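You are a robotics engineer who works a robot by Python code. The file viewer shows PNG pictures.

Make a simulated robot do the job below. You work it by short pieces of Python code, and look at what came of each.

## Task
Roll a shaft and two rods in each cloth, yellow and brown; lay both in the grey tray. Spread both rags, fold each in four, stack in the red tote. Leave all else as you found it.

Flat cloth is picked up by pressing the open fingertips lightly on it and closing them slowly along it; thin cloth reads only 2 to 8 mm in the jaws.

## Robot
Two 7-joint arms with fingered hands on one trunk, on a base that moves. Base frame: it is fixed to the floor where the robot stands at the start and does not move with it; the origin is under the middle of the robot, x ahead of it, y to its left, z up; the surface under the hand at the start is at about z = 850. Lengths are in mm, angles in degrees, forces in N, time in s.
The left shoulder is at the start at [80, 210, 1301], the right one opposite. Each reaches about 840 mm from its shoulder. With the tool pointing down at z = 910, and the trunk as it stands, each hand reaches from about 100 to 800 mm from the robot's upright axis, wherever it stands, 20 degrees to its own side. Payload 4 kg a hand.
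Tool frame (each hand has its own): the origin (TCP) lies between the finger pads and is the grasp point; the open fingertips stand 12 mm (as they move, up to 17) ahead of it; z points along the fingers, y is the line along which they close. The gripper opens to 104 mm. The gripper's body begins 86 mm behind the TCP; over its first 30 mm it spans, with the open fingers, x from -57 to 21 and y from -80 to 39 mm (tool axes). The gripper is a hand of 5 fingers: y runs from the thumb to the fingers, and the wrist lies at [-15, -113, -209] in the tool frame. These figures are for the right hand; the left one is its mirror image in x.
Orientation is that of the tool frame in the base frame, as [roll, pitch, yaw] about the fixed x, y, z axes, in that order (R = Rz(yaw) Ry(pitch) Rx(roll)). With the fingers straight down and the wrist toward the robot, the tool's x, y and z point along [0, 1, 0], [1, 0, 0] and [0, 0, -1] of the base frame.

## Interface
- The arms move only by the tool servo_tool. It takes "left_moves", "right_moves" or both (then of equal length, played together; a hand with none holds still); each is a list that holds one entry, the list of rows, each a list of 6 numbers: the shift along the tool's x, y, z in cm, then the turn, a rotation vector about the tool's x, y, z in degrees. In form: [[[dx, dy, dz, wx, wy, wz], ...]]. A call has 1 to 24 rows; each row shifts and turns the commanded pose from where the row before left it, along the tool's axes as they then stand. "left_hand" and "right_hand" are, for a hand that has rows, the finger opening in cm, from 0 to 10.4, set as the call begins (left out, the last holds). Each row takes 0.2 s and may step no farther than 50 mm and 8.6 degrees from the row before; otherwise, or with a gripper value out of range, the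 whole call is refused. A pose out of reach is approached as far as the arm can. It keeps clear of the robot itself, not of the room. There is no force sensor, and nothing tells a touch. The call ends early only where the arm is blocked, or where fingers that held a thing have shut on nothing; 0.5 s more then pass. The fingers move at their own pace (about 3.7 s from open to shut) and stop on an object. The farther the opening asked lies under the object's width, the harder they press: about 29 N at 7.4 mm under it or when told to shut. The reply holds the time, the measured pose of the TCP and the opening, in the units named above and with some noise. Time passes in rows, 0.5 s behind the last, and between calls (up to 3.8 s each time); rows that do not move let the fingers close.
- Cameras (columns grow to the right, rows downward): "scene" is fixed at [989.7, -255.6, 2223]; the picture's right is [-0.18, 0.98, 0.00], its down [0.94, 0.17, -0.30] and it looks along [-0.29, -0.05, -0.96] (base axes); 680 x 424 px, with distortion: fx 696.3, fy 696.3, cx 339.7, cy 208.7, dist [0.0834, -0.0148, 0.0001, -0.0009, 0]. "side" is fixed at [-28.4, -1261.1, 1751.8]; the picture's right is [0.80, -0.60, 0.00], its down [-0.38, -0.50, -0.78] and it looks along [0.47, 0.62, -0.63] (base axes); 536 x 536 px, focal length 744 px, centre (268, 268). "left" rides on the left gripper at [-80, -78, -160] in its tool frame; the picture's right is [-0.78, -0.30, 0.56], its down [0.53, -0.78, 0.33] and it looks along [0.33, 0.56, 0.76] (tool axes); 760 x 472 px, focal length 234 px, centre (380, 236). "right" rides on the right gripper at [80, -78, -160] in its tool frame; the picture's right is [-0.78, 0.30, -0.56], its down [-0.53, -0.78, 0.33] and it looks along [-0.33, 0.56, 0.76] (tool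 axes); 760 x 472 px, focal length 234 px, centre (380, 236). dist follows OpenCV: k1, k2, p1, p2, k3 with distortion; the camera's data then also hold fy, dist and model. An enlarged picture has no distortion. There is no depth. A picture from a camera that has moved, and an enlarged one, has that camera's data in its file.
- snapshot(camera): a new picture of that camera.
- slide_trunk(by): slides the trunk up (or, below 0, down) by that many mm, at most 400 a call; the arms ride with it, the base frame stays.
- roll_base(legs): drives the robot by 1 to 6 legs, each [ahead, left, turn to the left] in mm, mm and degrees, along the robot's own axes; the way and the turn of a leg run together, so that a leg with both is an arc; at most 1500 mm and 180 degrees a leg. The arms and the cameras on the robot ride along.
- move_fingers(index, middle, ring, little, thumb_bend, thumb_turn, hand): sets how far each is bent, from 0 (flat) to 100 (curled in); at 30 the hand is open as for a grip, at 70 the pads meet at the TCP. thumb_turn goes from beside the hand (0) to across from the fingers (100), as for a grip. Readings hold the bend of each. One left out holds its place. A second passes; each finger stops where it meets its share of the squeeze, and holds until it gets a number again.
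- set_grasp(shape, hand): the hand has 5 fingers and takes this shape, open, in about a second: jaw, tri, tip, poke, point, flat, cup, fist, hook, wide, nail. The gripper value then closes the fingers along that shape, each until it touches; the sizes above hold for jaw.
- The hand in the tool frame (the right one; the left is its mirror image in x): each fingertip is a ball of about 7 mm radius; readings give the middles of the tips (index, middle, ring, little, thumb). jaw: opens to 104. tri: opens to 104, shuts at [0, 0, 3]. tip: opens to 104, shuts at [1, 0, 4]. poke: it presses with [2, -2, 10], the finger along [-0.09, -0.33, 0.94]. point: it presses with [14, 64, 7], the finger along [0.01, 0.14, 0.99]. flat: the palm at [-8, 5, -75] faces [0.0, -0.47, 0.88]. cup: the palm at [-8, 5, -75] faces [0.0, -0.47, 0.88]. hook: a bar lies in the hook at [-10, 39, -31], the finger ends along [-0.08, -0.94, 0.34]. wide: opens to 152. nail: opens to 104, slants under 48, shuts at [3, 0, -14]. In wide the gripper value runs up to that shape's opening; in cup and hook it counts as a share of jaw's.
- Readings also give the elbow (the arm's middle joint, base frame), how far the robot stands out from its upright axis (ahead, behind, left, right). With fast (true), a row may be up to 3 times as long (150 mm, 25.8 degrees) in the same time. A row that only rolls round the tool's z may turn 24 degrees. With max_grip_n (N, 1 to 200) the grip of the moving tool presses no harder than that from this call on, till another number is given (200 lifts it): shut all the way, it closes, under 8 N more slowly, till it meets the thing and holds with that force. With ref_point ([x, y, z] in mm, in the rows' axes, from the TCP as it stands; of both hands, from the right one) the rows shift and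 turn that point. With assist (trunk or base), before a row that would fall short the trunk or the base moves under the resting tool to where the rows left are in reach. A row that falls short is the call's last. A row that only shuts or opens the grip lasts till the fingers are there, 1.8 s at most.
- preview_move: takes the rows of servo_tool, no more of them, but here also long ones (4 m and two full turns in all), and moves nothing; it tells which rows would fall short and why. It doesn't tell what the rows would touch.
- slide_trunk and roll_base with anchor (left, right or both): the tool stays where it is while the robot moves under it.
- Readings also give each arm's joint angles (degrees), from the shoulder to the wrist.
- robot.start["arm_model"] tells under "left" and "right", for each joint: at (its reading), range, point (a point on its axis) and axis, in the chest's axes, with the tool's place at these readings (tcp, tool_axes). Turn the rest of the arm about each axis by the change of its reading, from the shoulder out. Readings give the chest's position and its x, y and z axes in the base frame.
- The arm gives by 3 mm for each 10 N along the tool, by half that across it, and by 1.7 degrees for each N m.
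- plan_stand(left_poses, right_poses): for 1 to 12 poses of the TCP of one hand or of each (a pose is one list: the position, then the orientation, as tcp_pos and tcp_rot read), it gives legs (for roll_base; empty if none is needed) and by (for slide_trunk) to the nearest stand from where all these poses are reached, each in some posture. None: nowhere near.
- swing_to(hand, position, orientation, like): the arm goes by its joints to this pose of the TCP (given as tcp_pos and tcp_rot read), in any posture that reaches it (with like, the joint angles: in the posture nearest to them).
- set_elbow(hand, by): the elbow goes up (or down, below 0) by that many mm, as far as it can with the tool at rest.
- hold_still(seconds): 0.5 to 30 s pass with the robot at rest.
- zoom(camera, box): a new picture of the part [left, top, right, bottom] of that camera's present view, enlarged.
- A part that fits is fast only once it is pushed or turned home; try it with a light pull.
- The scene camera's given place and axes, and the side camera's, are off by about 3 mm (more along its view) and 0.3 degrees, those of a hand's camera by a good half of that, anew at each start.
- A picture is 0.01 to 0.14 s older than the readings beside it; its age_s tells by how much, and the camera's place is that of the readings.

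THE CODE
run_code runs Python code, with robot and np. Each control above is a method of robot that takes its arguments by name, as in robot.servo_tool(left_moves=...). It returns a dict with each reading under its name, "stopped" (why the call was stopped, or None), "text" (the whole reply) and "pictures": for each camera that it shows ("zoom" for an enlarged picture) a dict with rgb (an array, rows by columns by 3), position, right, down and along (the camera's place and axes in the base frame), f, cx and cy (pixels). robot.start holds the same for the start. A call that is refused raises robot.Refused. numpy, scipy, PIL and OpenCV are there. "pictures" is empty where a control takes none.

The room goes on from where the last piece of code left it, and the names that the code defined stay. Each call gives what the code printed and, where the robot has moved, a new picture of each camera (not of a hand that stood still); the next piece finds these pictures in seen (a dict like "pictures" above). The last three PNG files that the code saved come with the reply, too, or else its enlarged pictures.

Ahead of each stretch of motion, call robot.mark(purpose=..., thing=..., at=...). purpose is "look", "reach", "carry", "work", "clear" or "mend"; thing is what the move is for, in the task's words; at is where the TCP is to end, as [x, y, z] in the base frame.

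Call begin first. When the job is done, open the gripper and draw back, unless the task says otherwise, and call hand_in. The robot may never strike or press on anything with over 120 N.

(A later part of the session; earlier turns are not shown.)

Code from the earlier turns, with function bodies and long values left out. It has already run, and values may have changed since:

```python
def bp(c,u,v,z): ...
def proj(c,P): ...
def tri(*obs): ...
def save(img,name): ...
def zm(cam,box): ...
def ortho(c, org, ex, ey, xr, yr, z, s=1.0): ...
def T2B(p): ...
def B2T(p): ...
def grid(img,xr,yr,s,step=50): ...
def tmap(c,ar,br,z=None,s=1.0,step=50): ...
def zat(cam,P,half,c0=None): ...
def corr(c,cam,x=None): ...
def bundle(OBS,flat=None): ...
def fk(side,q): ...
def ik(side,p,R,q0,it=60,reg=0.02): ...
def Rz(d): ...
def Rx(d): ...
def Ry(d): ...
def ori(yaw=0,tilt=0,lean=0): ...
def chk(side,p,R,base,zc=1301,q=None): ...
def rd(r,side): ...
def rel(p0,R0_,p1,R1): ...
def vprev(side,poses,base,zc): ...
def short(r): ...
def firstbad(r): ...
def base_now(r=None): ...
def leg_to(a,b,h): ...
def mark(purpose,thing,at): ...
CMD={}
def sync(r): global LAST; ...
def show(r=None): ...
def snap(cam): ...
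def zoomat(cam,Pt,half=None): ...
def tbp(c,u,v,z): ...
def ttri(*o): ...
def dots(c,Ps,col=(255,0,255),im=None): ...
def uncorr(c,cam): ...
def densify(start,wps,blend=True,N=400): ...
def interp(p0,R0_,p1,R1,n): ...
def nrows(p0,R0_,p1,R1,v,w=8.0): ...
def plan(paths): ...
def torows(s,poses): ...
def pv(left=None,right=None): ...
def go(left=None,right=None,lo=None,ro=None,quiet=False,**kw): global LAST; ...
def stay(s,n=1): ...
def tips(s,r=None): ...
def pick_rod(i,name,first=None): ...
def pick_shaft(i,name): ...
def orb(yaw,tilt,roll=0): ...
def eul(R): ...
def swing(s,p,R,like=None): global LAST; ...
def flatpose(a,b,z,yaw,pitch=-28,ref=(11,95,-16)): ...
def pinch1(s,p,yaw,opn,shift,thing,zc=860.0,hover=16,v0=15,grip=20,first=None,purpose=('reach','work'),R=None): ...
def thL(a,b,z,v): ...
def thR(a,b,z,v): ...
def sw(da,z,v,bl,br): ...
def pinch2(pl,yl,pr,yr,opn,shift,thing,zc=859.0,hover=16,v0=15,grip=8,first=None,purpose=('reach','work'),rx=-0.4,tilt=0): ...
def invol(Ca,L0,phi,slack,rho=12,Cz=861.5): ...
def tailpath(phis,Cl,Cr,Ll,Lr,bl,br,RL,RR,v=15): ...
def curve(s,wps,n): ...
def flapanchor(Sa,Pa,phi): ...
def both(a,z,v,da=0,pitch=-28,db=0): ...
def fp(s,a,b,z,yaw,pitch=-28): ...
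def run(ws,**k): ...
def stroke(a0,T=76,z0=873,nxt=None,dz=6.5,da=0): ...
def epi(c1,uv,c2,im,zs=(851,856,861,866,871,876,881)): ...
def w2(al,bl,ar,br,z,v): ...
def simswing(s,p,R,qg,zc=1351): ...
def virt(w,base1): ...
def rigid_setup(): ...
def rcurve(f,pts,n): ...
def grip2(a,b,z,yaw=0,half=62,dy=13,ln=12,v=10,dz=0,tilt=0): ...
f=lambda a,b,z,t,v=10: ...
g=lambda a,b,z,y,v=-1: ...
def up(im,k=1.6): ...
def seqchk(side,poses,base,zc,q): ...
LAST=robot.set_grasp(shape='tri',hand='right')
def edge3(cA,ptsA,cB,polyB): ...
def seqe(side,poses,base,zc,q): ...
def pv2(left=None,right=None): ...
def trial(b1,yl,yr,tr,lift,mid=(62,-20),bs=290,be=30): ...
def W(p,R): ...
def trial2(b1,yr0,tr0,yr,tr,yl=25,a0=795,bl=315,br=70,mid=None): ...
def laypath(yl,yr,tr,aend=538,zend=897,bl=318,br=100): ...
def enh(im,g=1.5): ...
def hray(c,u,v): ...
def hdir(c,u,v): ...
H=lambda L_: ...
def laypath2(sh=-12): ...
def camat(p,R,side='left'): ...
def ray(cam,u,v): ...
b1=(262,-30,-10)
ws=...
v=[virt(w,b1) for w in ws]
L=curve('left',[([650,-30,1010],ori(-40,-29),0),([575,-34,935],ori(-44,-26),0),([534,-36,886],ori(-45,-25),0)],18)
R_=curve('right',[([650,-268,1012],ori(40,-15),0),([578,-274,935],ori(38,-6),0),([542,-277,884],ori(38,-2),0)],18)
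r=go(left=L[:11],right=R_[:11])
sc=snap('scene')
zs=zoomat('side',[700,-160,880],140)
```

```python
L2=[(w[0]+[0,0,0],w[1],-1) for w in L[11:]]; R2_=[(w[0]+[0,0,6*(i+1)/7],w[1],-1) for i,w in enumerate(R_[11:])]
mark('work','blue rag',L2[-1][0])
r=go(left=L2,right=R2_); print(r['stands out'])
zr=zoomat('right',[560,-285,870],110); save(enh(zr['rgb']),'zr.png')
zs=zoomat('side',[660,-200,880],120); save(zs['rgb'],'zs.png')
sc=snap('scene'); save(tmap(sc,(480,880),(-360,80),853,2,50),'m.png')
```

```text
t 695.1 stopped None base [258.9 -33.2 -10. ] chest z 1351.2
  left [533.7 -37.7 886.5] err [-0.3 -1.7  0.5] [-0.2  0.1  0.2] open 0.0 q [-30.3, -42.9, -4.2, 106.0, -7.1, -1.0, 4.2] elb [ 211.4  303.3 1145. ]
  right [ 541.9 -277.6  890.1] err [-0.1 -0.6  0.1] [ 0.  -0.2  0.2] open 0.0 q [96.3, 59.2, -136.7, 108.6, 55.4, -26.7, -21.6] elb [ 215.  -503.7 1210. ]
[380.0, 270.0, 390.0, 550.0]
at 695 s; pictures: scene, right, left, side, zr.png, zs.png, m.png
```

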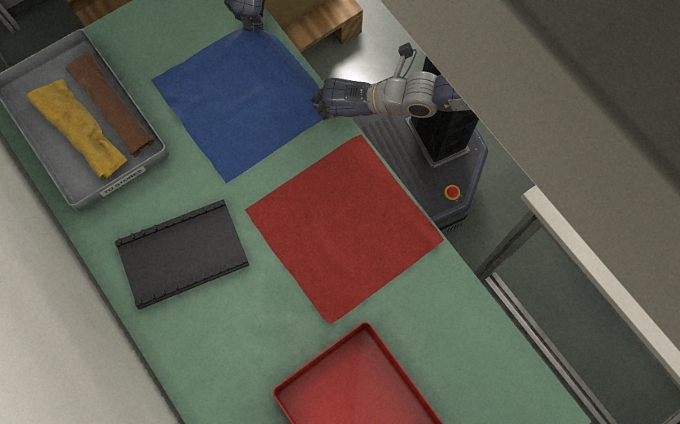

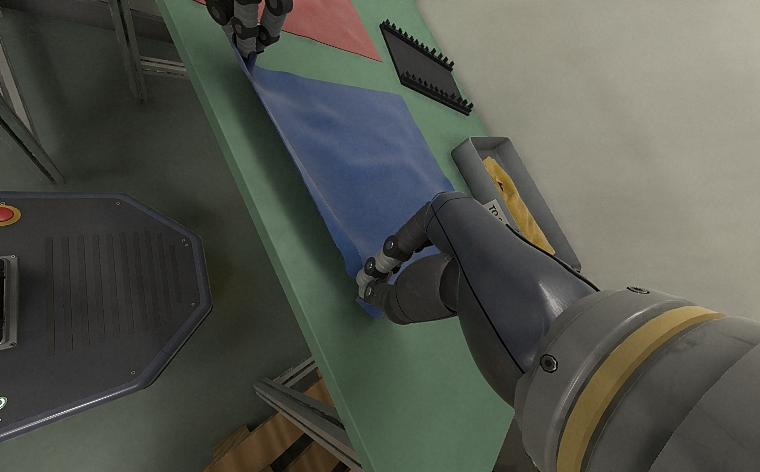

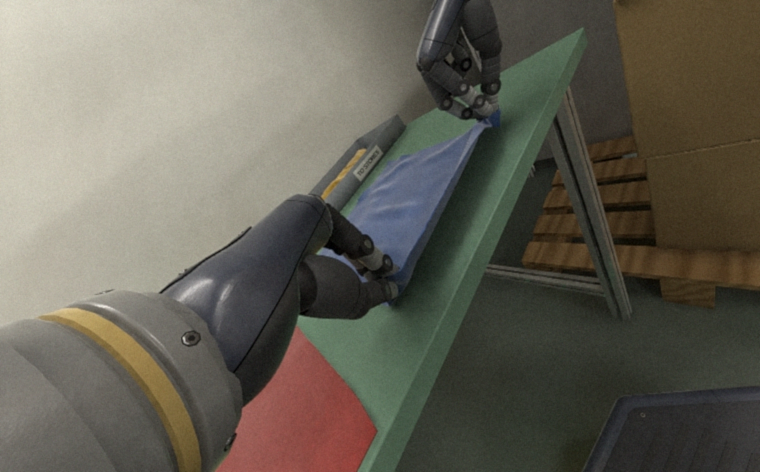

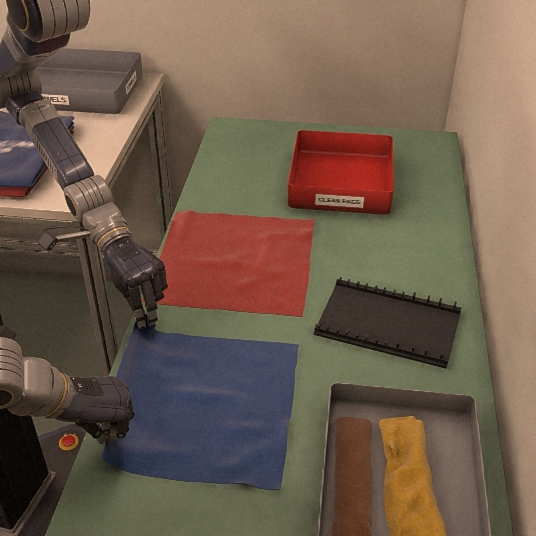

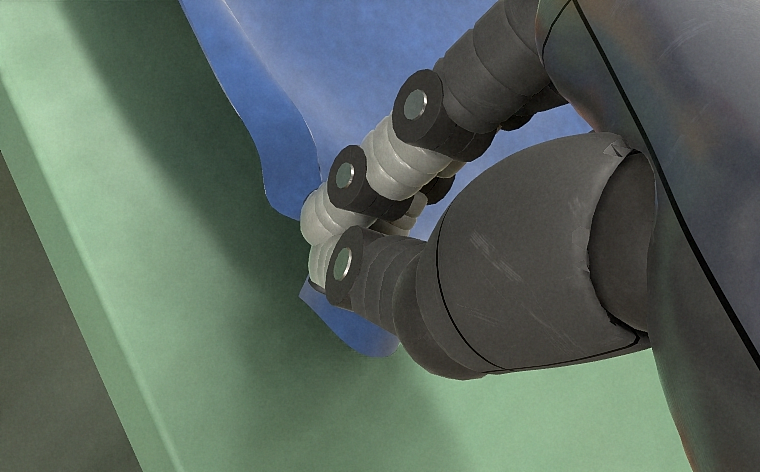

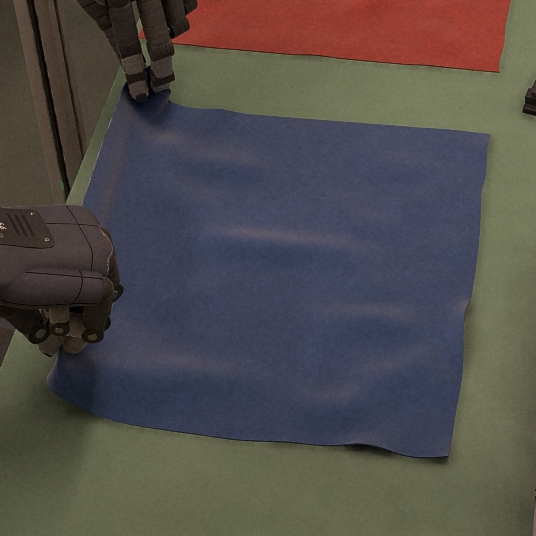

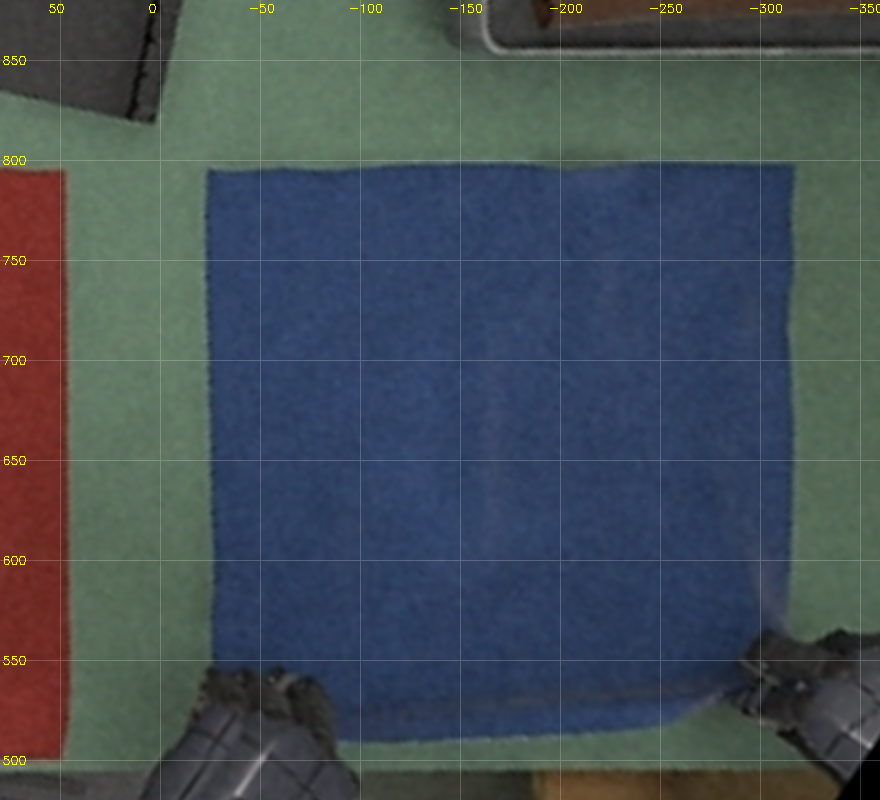

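```python
pL,RL_=CMD['left']; pR,RR_=CMD['right']
L=[(pL+[-2,2,-3],RL_,-2),(pL+[-6,6,0],RL_,-2),(pL+[-22,22,2],RL_,-2),(pL+[-28,26,30],ori(-40,-20),-2)]
R_=[(pR+[-2,-3,-6],RR_,-2),(pR+[-4,-6,-8],RR_,-2),(pR+[-10,-14,-6],RR_,-2),(pR+[-8,-20,25],ori(33,0),-2)]
assert pv(L,R_)
mark('clear','blue rag',L[-1][0])
go(left=L,right=R_,lo=36,ro=36,quiet=True)
RF=orb(0,0)@Rx(-1.0)
L=curve('left',[([540,-15,960],ori(-20,-5),0),([648,-40,925],RF,0)],10)
R_=curve('right',[([570,-300,950],ori(15,0),0),([648,-302,925],RF,0)],10)
assert pv(L,R_)
mark('reach','blue rag',L[-1][0])
r=go(left=L,right=R_); print(r['stands out'])
zs=zoomat('side',[650,-170,860],120); save(zs['rgb'],'zs.png')
sc=snap('scene'); save(tmap(sc,(480,880),(-360,80),853,2,50),'m.png')
```

```text
preview: every row is in reach
preview: every row is in reach
t 699.8 stopped None base [258.9 -33.2 -10. ] chest z 1350.4
  left [648.7 -40.2 924.7] err [ 0.7 -0.2 -0.3] [ 0.  -0.1  0.1] open 36.9 q [44.3, -22.7, -66.3, 107.1, -39.6, -63.5, 31.1] elb [ 264.6  106.6 1077. ]
  right [ 647.9 -303.1  924.6] err [-0.1 -1.1 -0.4] [-0.2  0.1 -0. ] open 37.5 q [86.3, 41.2, -116.4, 108.0, 17.2, -53.7, 31.6] elb [ 262.4 -453.4 1131. ]
[490.0, 270.0, 300.0, 490.0]
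at 700 s; pictures: scene, right, left, side, zs.png, m.png
```

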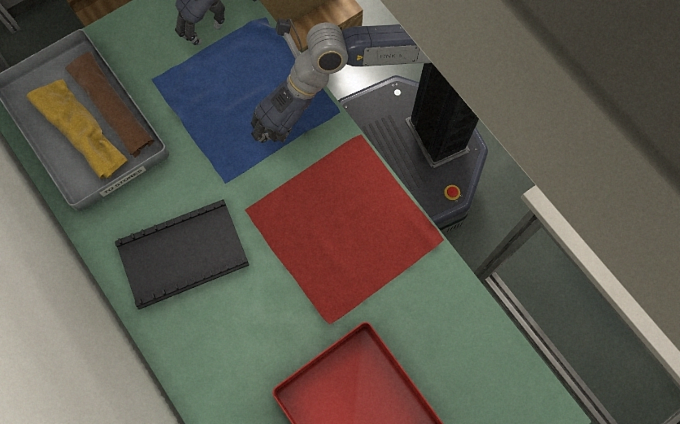

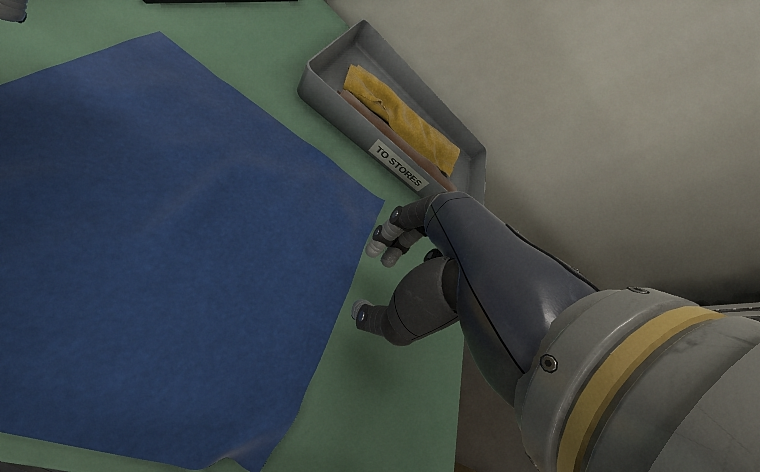

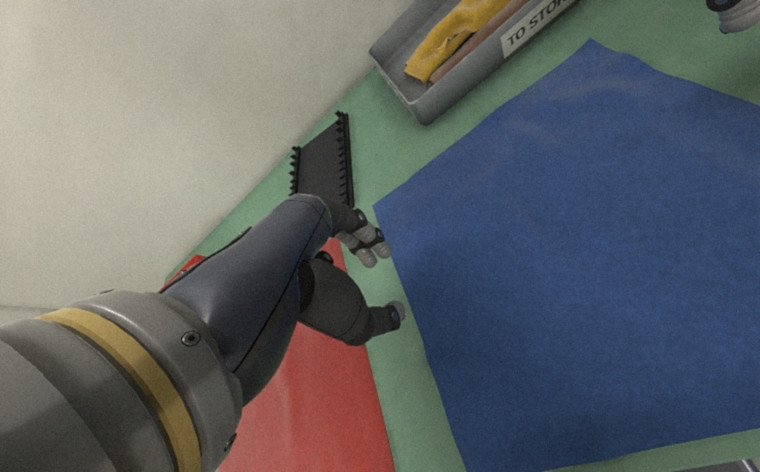

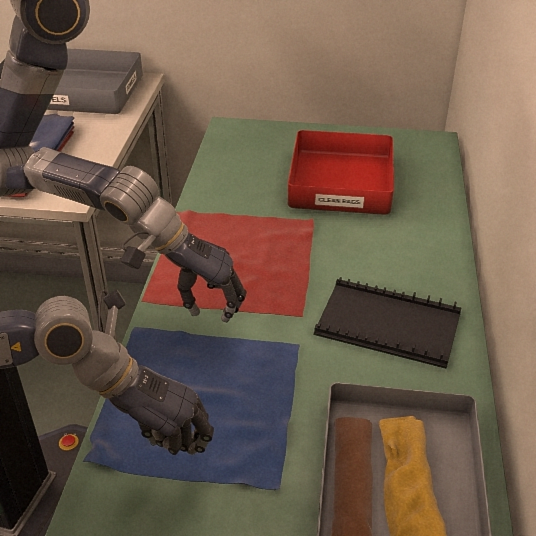

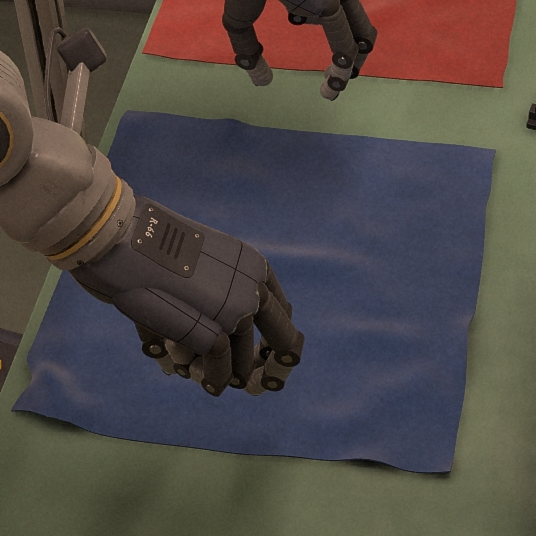

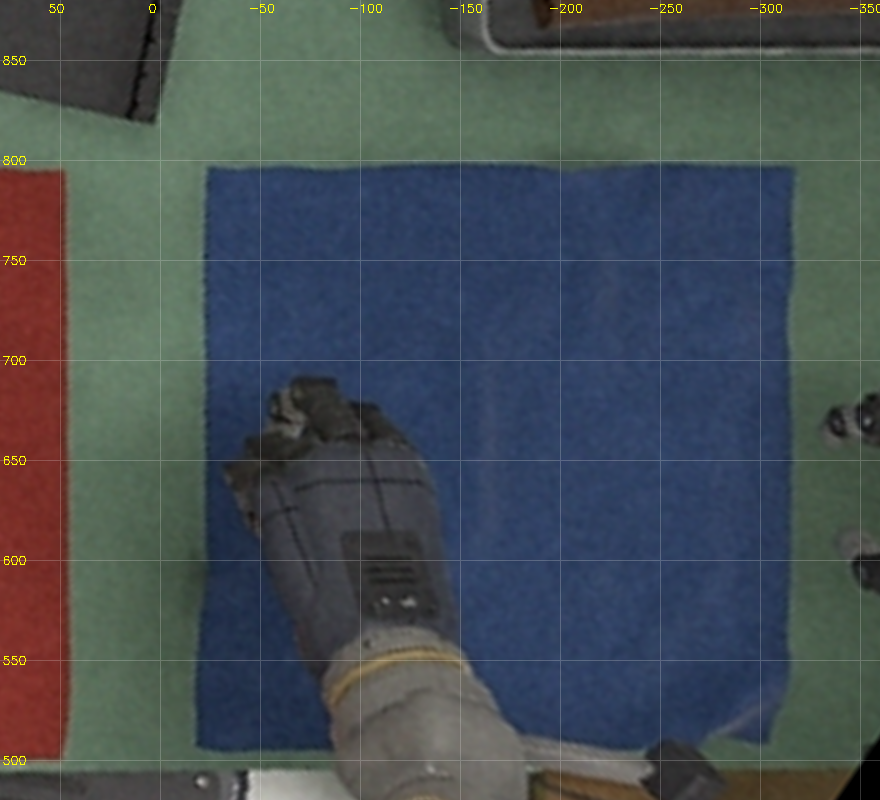

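```python
cl=snap('left'); cr=snap('right')
save(np.hstack([tmap(cl,(480,820),(-120,20),853,2,20),tmap(cr,(480,820),(-350,-210),853,2,20)]),'m.png')
print('L far',tbp(cl,373,206,853),'R far',tbp(cr,385,201,853))
print(tips('left')[[0,1,4]],tips('right')[[0,1,4]])
print([tbp(zs,u,v,853).round(1) for u,v in [(127,110),(496,149),(451,471),(11,410)]])
```

```text
L far [793.8 -24.  853. ] R far [ 798.  -315.5  853. ]
[[674.  -49.  921.7]
 [674.  -32.2 921.3]
 [622.6 -39.9 920.5]] [[ 672.2 -294.1  921.1]
 [ 672.7 -311.9  920.7]
 [ 622.5 -302.3  921.4]]
[array([506.2, -20. , 853. ]), array([796.5, -24.8, 853. ]), array([ 796.3, -312.6,  853. ]), array([ 507.1, -304.4,  853. ])]
at 700 s; pictures: m.png
```

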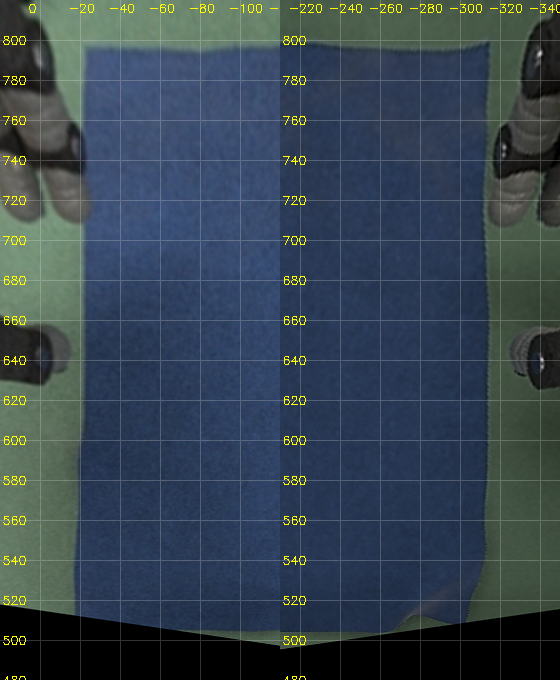

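```python
pl=np.array([650.8,-38.0,859.4]); pr=np.array([652,-298.0,859.4])
mark('reach','blue rag',pl)
Lw=[(pl+[0,0,16],RF,-3),(pl+[0,0,5],RF,-2),(pl,RF,-2)]; Rw=[(pr+[0,0,16],RF,-3),(pr+[0,0,5],RF,-2),(pr,RF,-2)]
assert pv(Lw,Rw); go(left=Lw,right=Rw)
print(tips('left')[[0,1,4]],tips('right')[[0,1,4]])
mark('work','blue rag',pl)
go(left=[(pl+[0,0,.8],RF,-7),(pl+[0,0,.8],RF,-2)],right=[(pr+[0,0,.8],RF,-7),(pr+[0,0,.8],RF,-2)],lo=0,ro=0,max_grip_n=11)
print(tips('left')[[0,1,4]],tips('right')[[0,1,4]])
zl4=zoomat('left',pl,80); zr5=zoomat('right',pr,80)
save(enh(zl4['rgb'],1.4),'zl4.png'); save(enh(zr5['rgb'],1.7),'zr5.png')
sc=snap('scene'); save(tmap(sc,(480,880),(-360,80),853,2,50),'m.png')
```

```text
preview: every row is in reach
t 701.3 stopped None base [258.9 -33.2 -10. ] chest z 1350.7
  left [651.  -38.7 862.7] err [ 0.2 -0.7  3.3] [-0.1 -0.2 -0.1] open 37.5 q [42.0, -22.3, -59.4, 96.4, -40.2, -51.8, 35.5] elb [ 263.2  110.9 1077. ]
  right [ 652.4 -299.1  862.8] err [ 0.4 -1.1  3.4] [-0.1 -0.1  0. ] open 38.1 q [86.6, 36.3, -120.6, 96.7, 11.6, -44.0, 32.4] elb [ 264.1 -435.1 1115. ]
[[676.2 -47.6 859.7]
 [676.3 -30.8 859.3]
 [623.7 -38.4 858.7]] [[ 676.6 -290.1  859.4]
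 [ 677.1 -307.9  859. ]
 [ 626.9 -298.3  859.5]]
t 705.3 stopped None base [258.9 -33.2 -10. ] chest z 1350.4
  left [650.7 -39.1 862.8] err [-0.1 -1.1  2.6] [-0.1 -0.2 -0.1] open 0.0 q [42.0, -22.4, -59.6, 96.5, -40.3, -51.9, 35.6] elb [ 262.5  110.2 1077. ]
  right [ 652.2 -298.8  863.2] err [ 0.2 -0.8  3. ] [-0.2 -0.1  0. ] open 0.0 q [86.7, 36.3, -120.7, 96.9, 11.3, -44.1, 32.4] elb [ 264.1 -435.1 1115. ]
[[650.6 -47.  860.8]
 [650.8 -28.4 859. ]
 [639.  -37.9 859.2]] [[ 653.2 -290.9  858.9]
 [ 651.7 -307.9  859.5]
 [ 641.7 -298.9  860.6]]
at 705 s; pictures: scene, right, left, side, zl4.png, zr5.png, m.png
```

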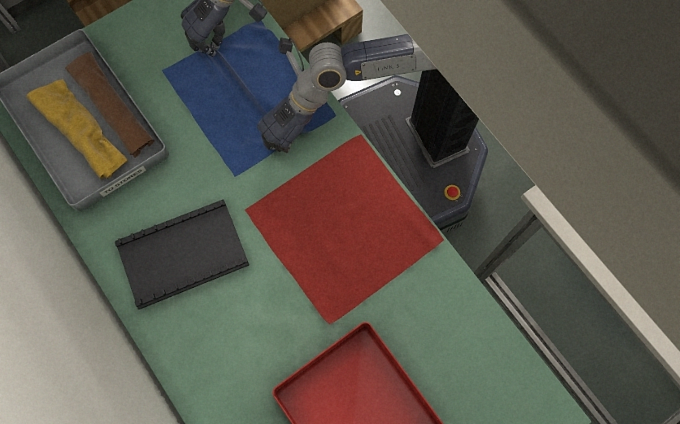

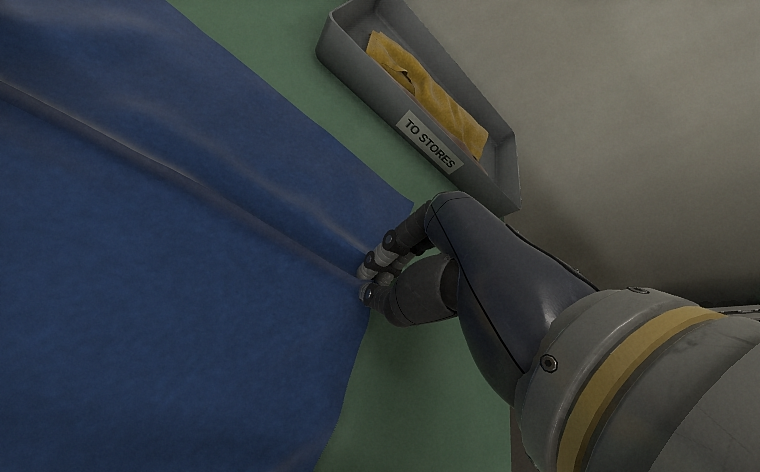

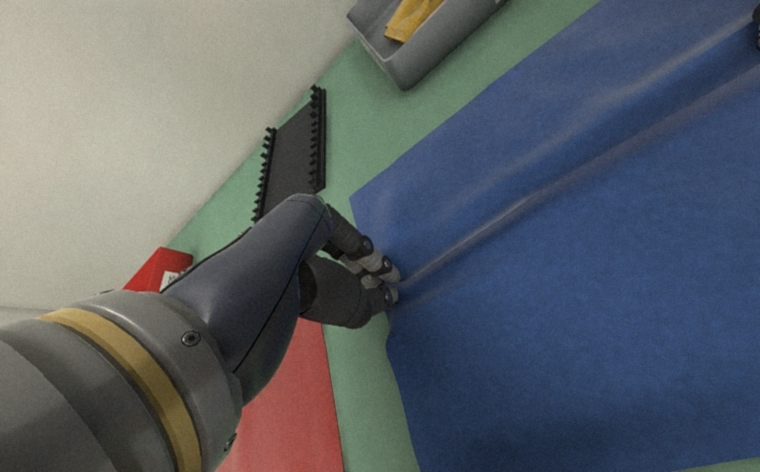

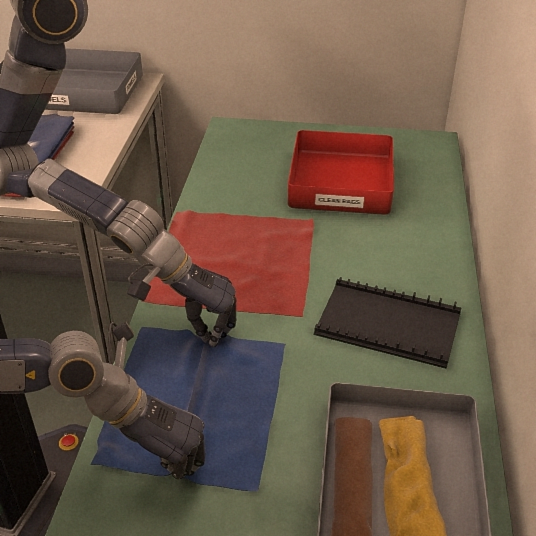

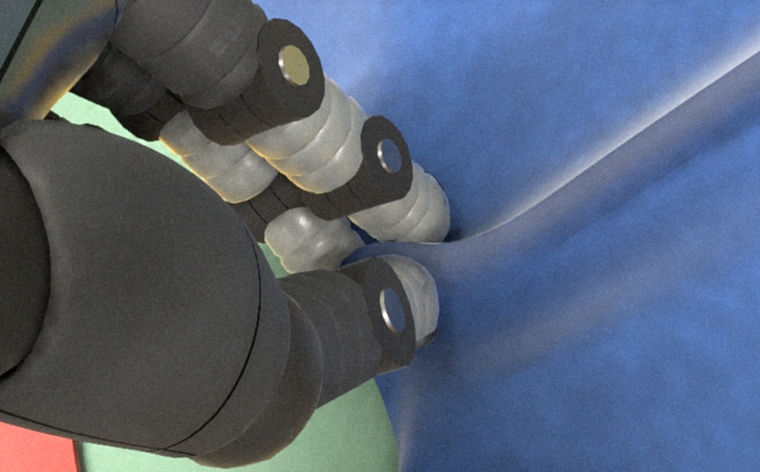

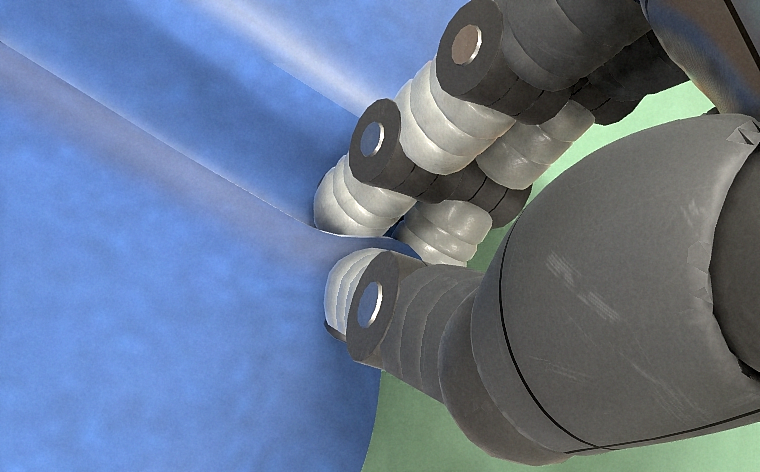

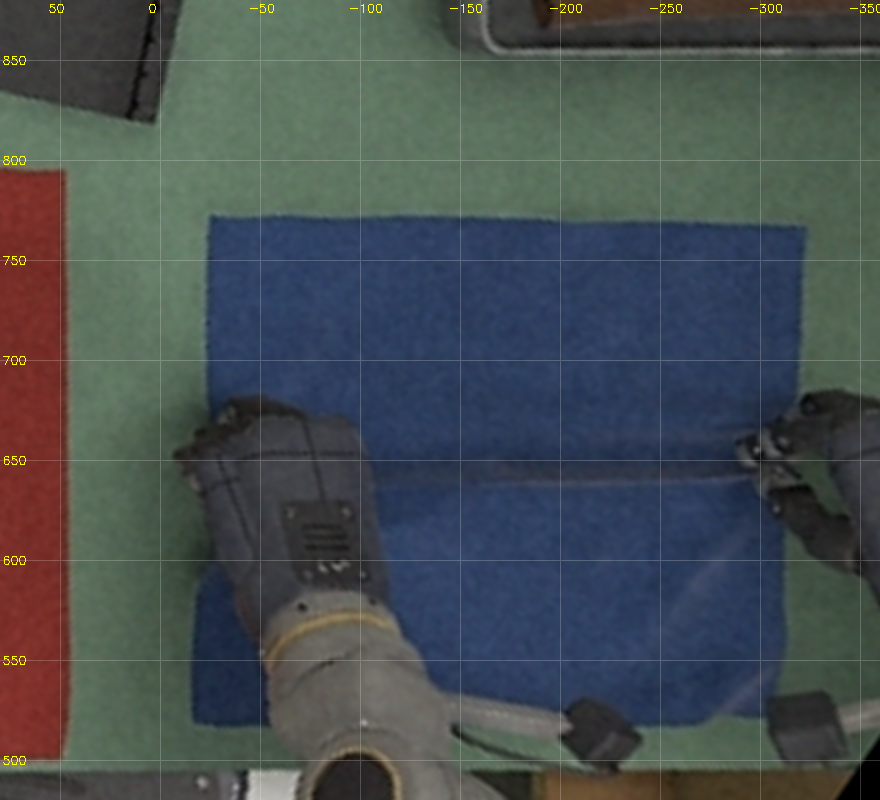

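```python
RF2=ori(0,-12)
L=curve('left',[([650,-38,930],RF,0),([632,-38,1010],RF2,0)],12)
R_=curve('right',[([651,-298,930],RF,0),([633,-298,1010],RF2,0)],12)
assert pv(L,R_); mark('work','blue rag',L[-1][0])
r=go(left=L,right=R_); print(r['stands out'])
zs=zoomat('side',[640,-200,920],110); save(zs['rgb'],'zs.png')
zl4=zoomat('left',[632,-100,940],200); zr5=zoomat('right',[632,-240,940],200)
save(enh(zl4['rgb'],1.4),'zl4.png'); save(enh(zr5['rgb'],1.7),'zr5.png')
```

```text
preview: every row is in reach
t 708.1 stopped None base [258.9 -33.2 -10. ] chest z 1350.8
  left [ 632.   -39.1 1010.2] err [-0.  -1.1  0.2] [-0.1  0.  -0. ] open 0.0 q [33.9, -29.7, -65.6, 120.6, -53.3, -63.1, 33.4] elb [ 227.2  114.9 1094. ]
  right [ 633.6 -299.1 1010.2] err [ 0.6 -1.1  0.2] [ 0.2 -0.1 -0.2] open 0.0 q [94.5, 49.7, -121.3, 124.4, 11.2, -51.3, 40.7] elb [ 227.4 -476.3 1165. ]
[450.0, 270.0, 300.0, 520.0]
at 709 s; pictures: scene, right, left, side, zs.png, zl4.png, zr5.png
```

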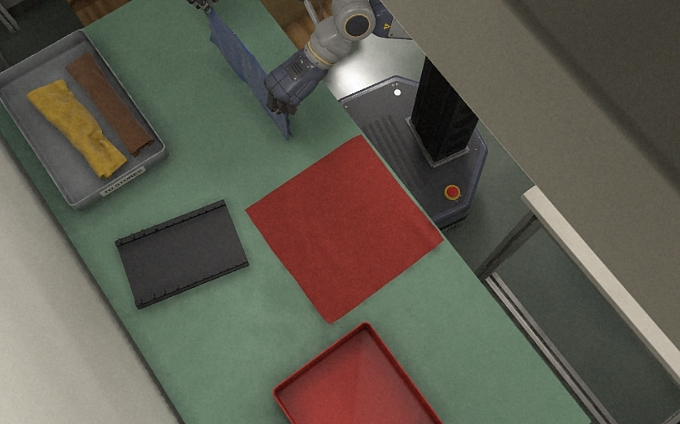

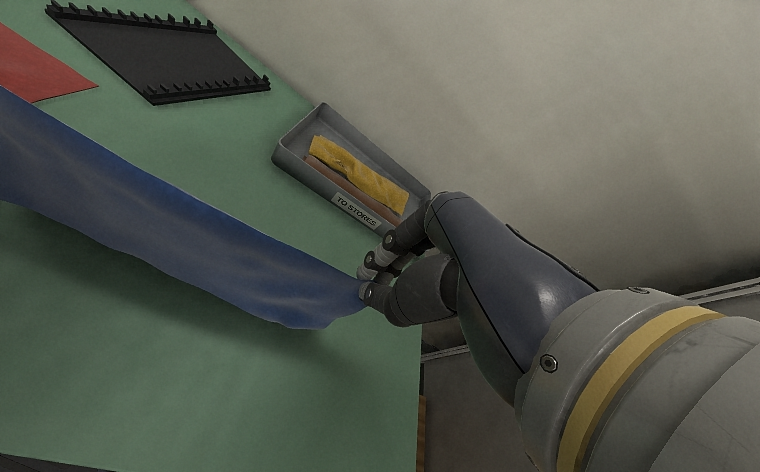

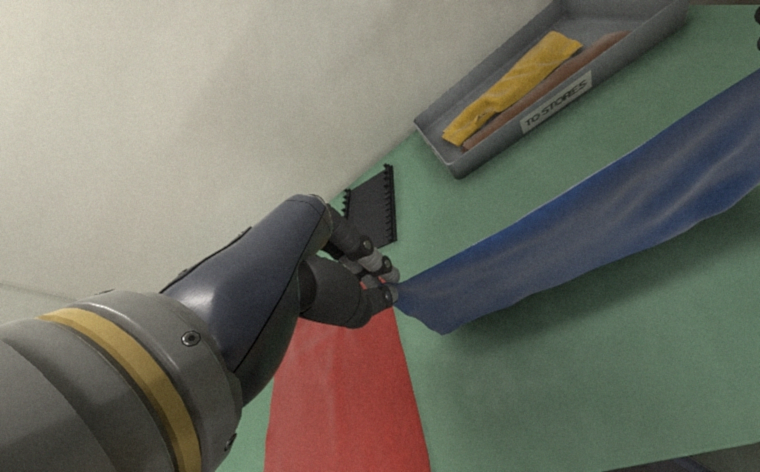

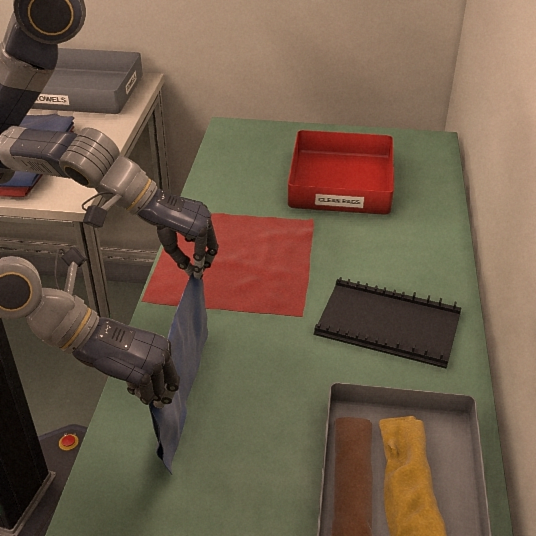

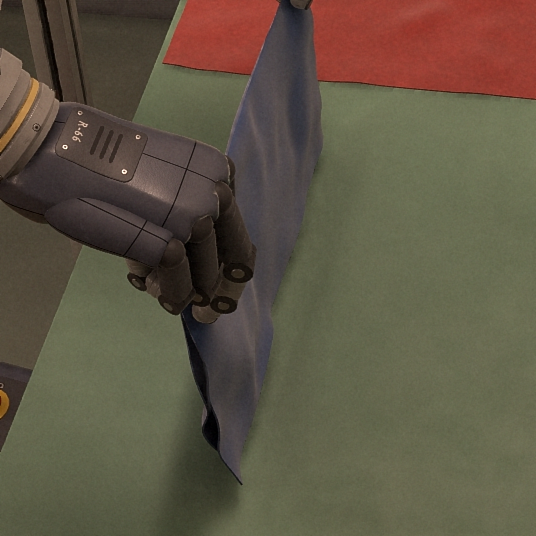

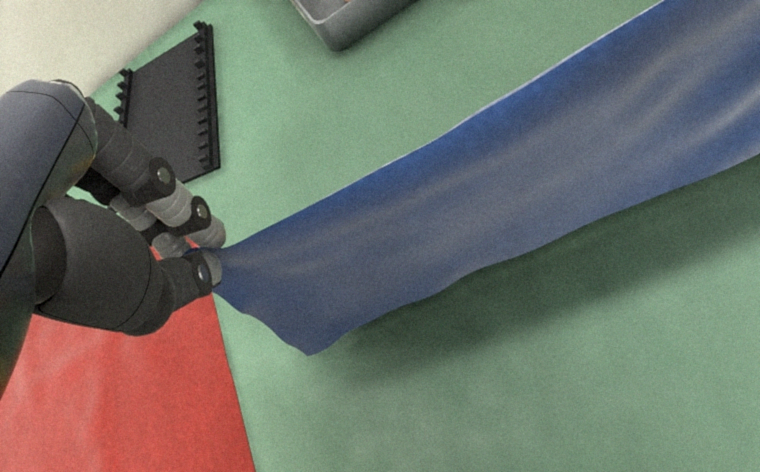

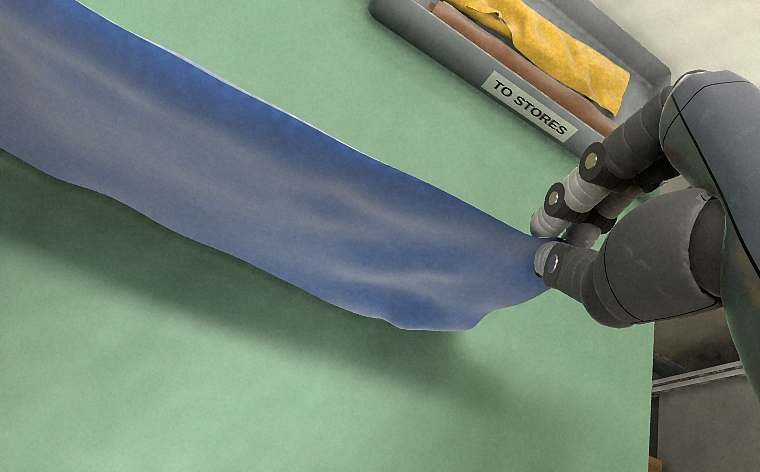

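```python
P=[(700,1018,-10),(745,1012,-8),(735,992,-10),(700,966,-14),(645,915,-18),(606,879,-20)]
L=curve('left',[([a,-38,z],ori(0,t),0) for a,z,t in P],24)
R_=curve('right',[([a+1,-298,z],ori(0,t),0) for a,z,t in P],24)
assert pv(L,R_); mark('work','blue rag',L[-1][0])
r=go(left=L,right=R_); print(r['stands out'])
zs=zoomat('side',[660,-200,870],110); save(zs['rgb'],'zs.png')
sc=snap('scene'); save(tmap(sc,(480,880),(-360,80),853,2,50),'m.png')
```

```text
preview: right hand would fall short: row 24 (row 24: joint 1, 3 at its end (1 is at the shoulder); short by 8.0 mm and 0.0 degrees; another posture of the arm reaches the last pose; with assist the robot looks for a place from which the rows are in reach)
Traceback (most recent call last):
  File "code223", line 4, in <module>
    assert pv(L,R_); mark('work','blue rag',L[-1][0])
           ~~^^^^^^
AssertionError
at 713 s; pictures: scene, side
```

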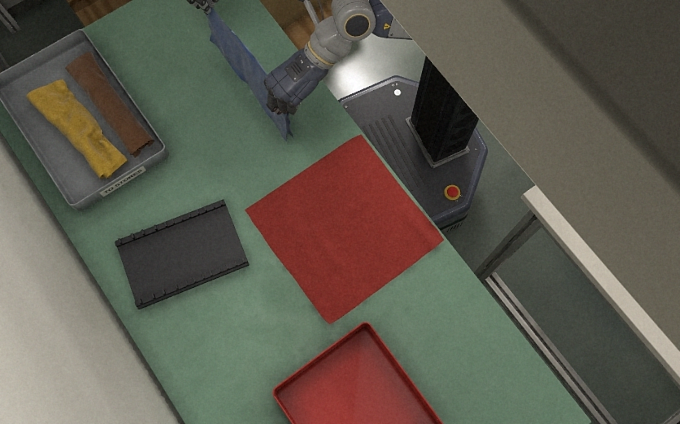

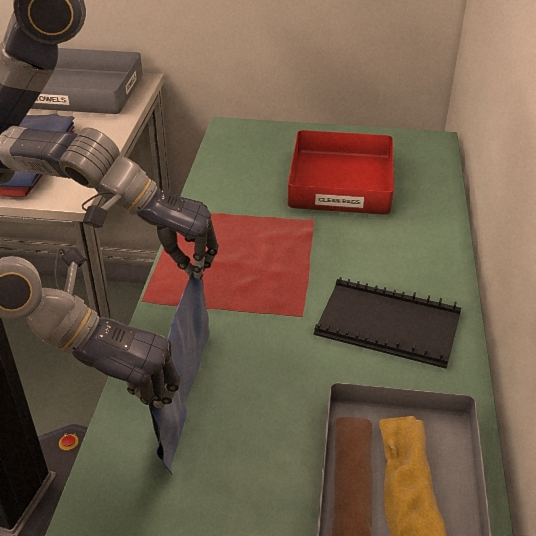

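```python
P=[(715,1018,-10),(770,1012,-8),(760,992,-10),(725,966,-12),(670,915,-14),(631,879,-15)]
L=curve('left',[([a,-38,z],ori(0,t),0) for a,z,t in P],24)
R_=curve('right',[([a+1,-298,z],ori(0,t),0) for a,z,t in P],24)
assert pv(L,R_); mark('work','blue rag',L[-1][0])
r=go(left=L,right=R_); print(r['stands out'])
zs=zoomat('side',[680,-200,870],110); save(zs['rgb'],'zs.png')
sc=snap('scene'); save(tmap(sc,(480,880),(-360,80),853,2,50),'m.png')
```

```text
preview: every row is in reach
t 722.1 stopped None base [258.9 -33.2 -10. ] chest z 1351.2
  left [630.6 -38.6 879.2] err [-0.4 -0.6  0.2] [-0.   0.3 -0. ] open 0.0 q [31.3, -34.4, -47.9, 98.5, -66.7, -34.4, 54.2] elb [ 203.1  109.6 1111. ]
  right [ 632.1 -299.1  879.3] err [ 0.1 -1.1  0.3] [-0.2  0.2 -0. ] open 0.0 q [101.2, 42.3, -139.3, 102.1, -17.7, -29.0, 58.3] elb [ 213.7 -446.4 1140. ]
[450.0, 270.0, 300.0, 500.0]
at 722 s; pictures: scene, right, left, side, zs.png, m.png
```

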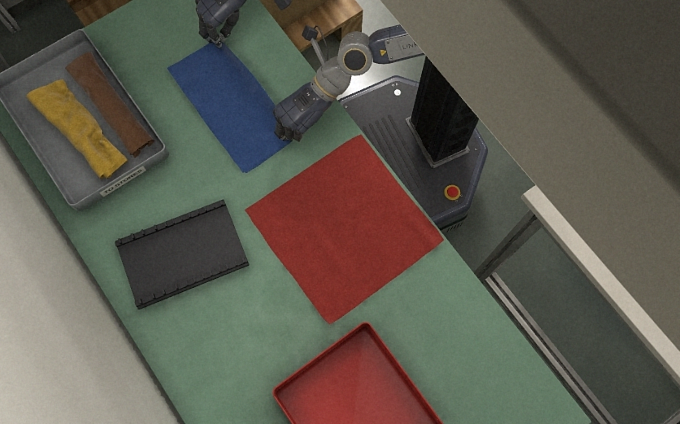

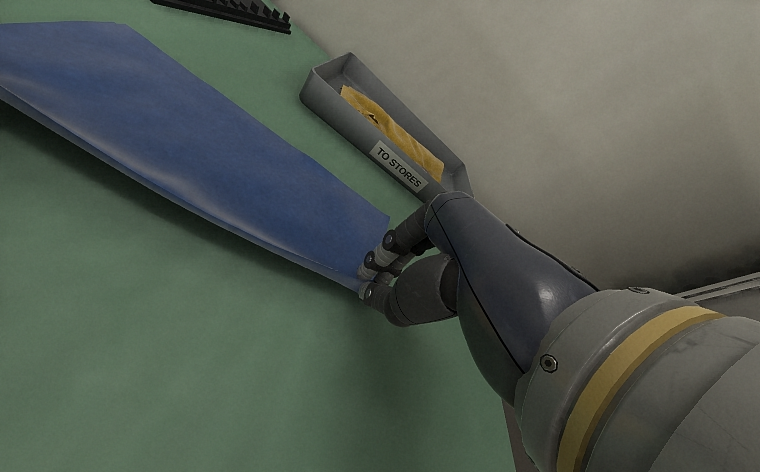

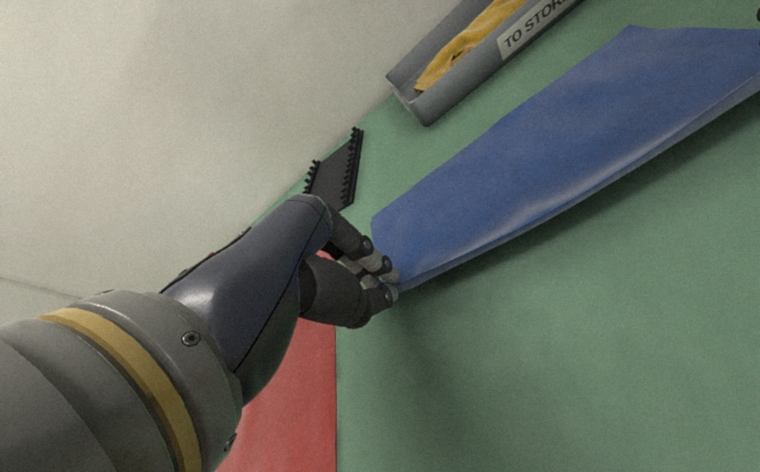

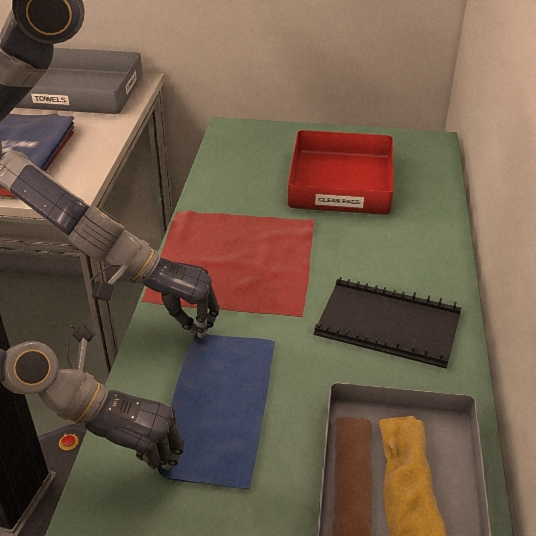

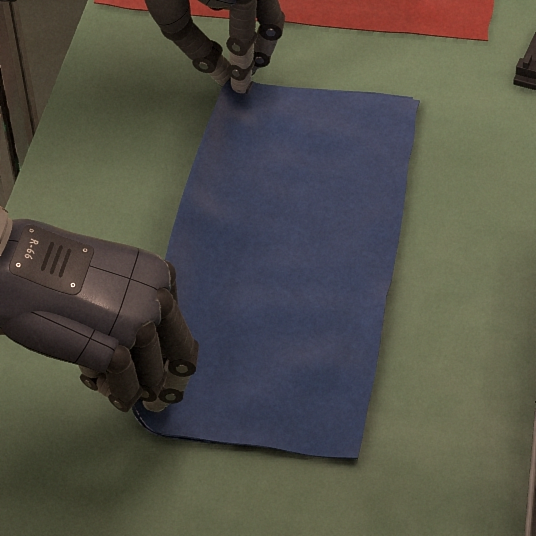

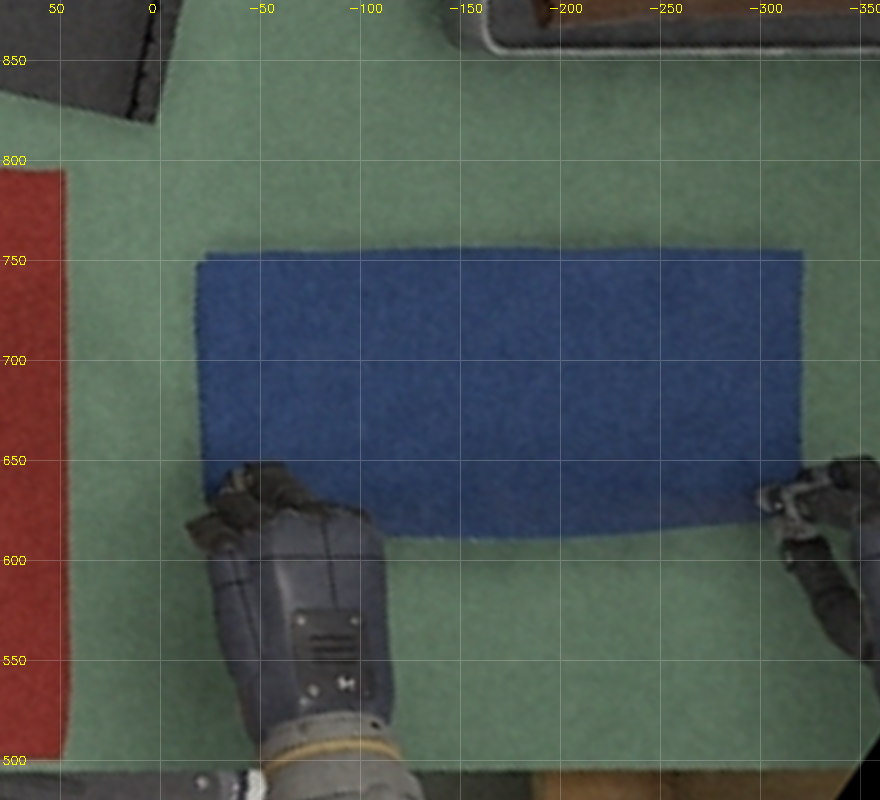

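```python
pL,RL_=CMD['left']; pR,RR_=CMD['right']
R90=orb(-90,0)@Rx(-1.0)
L=[(pL+[-3,0,-1],ori(0,-12),-2),(pL+[-8,0,2],ori(0,-9),-2),(pL+[-10,0,14],ori(0,-6),-1)]
R_=[(pR+[-3,0,-1],ori(0,-12),-2),(pR+[-8,0,2],ori(0,-9),-2),(pR+[-10,0,14],ori(0,-6),-1)]
assert pv(L,R_); mark('clear','blue rag',L[-1][0])
go(left=L,right=R_,lo=44,ro=36,quiet=True)
L=curve('left',[([625,-50,950],ori(-25,0),0),([683,-170,925],R90,0)],15)
R_=curve('right',[([630,-305,960],ori(5,0),0),([650,-335,1000],ori(10,0),0)],15)
assert pv(L,R_); mark('reach','blue rag',L[-1][0])
r=go(left=L,right=R_); print(r['stands out'])
zs=zoomat('side',[680,-170,860],100); save(zs['rgb'],'zs.png')
sc=snap('scene'); cl=snap('left'); cr=snap('right')
save(np.vstack([tmap(sc,(580,800),(-360,20),856,2,20),tmap(cl,(580,800),(-360,20),856,2,20),tmap(cr,(580,800),(-360,20),856,2,20)]),'m.png')
```

```text
preview: every row is in reach
preview: every row is in reach
t 727.3 stopped None base [258.9 -33.2 -10. ] chest z 1350.6
  left [ 683.1 -170.7  925.4] err [ 0.1 -0.7  0.4] [ 0.2 -0.1  0.2] open 43.2 q [11.5, 29.0, -52.6, 78.3, 47.7, -67.4, -43.3] elb [ 511.7  179.5 1082. ]
  right [ 651.  -335.9 1000. ] err [ 1.  -0.9  0. ] [ 0.  -0.  -0.2] open 36.3 q [71.9, 82.3, -118.7, 112.9, 43.0, -36.6, 44.7] elb [ 326.8 -551.2 1320. ]
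[500.0, 270.0, 320.0, 570.0]
at 727 s; pictures: scene, right, left, side, zs.png, m.png
```

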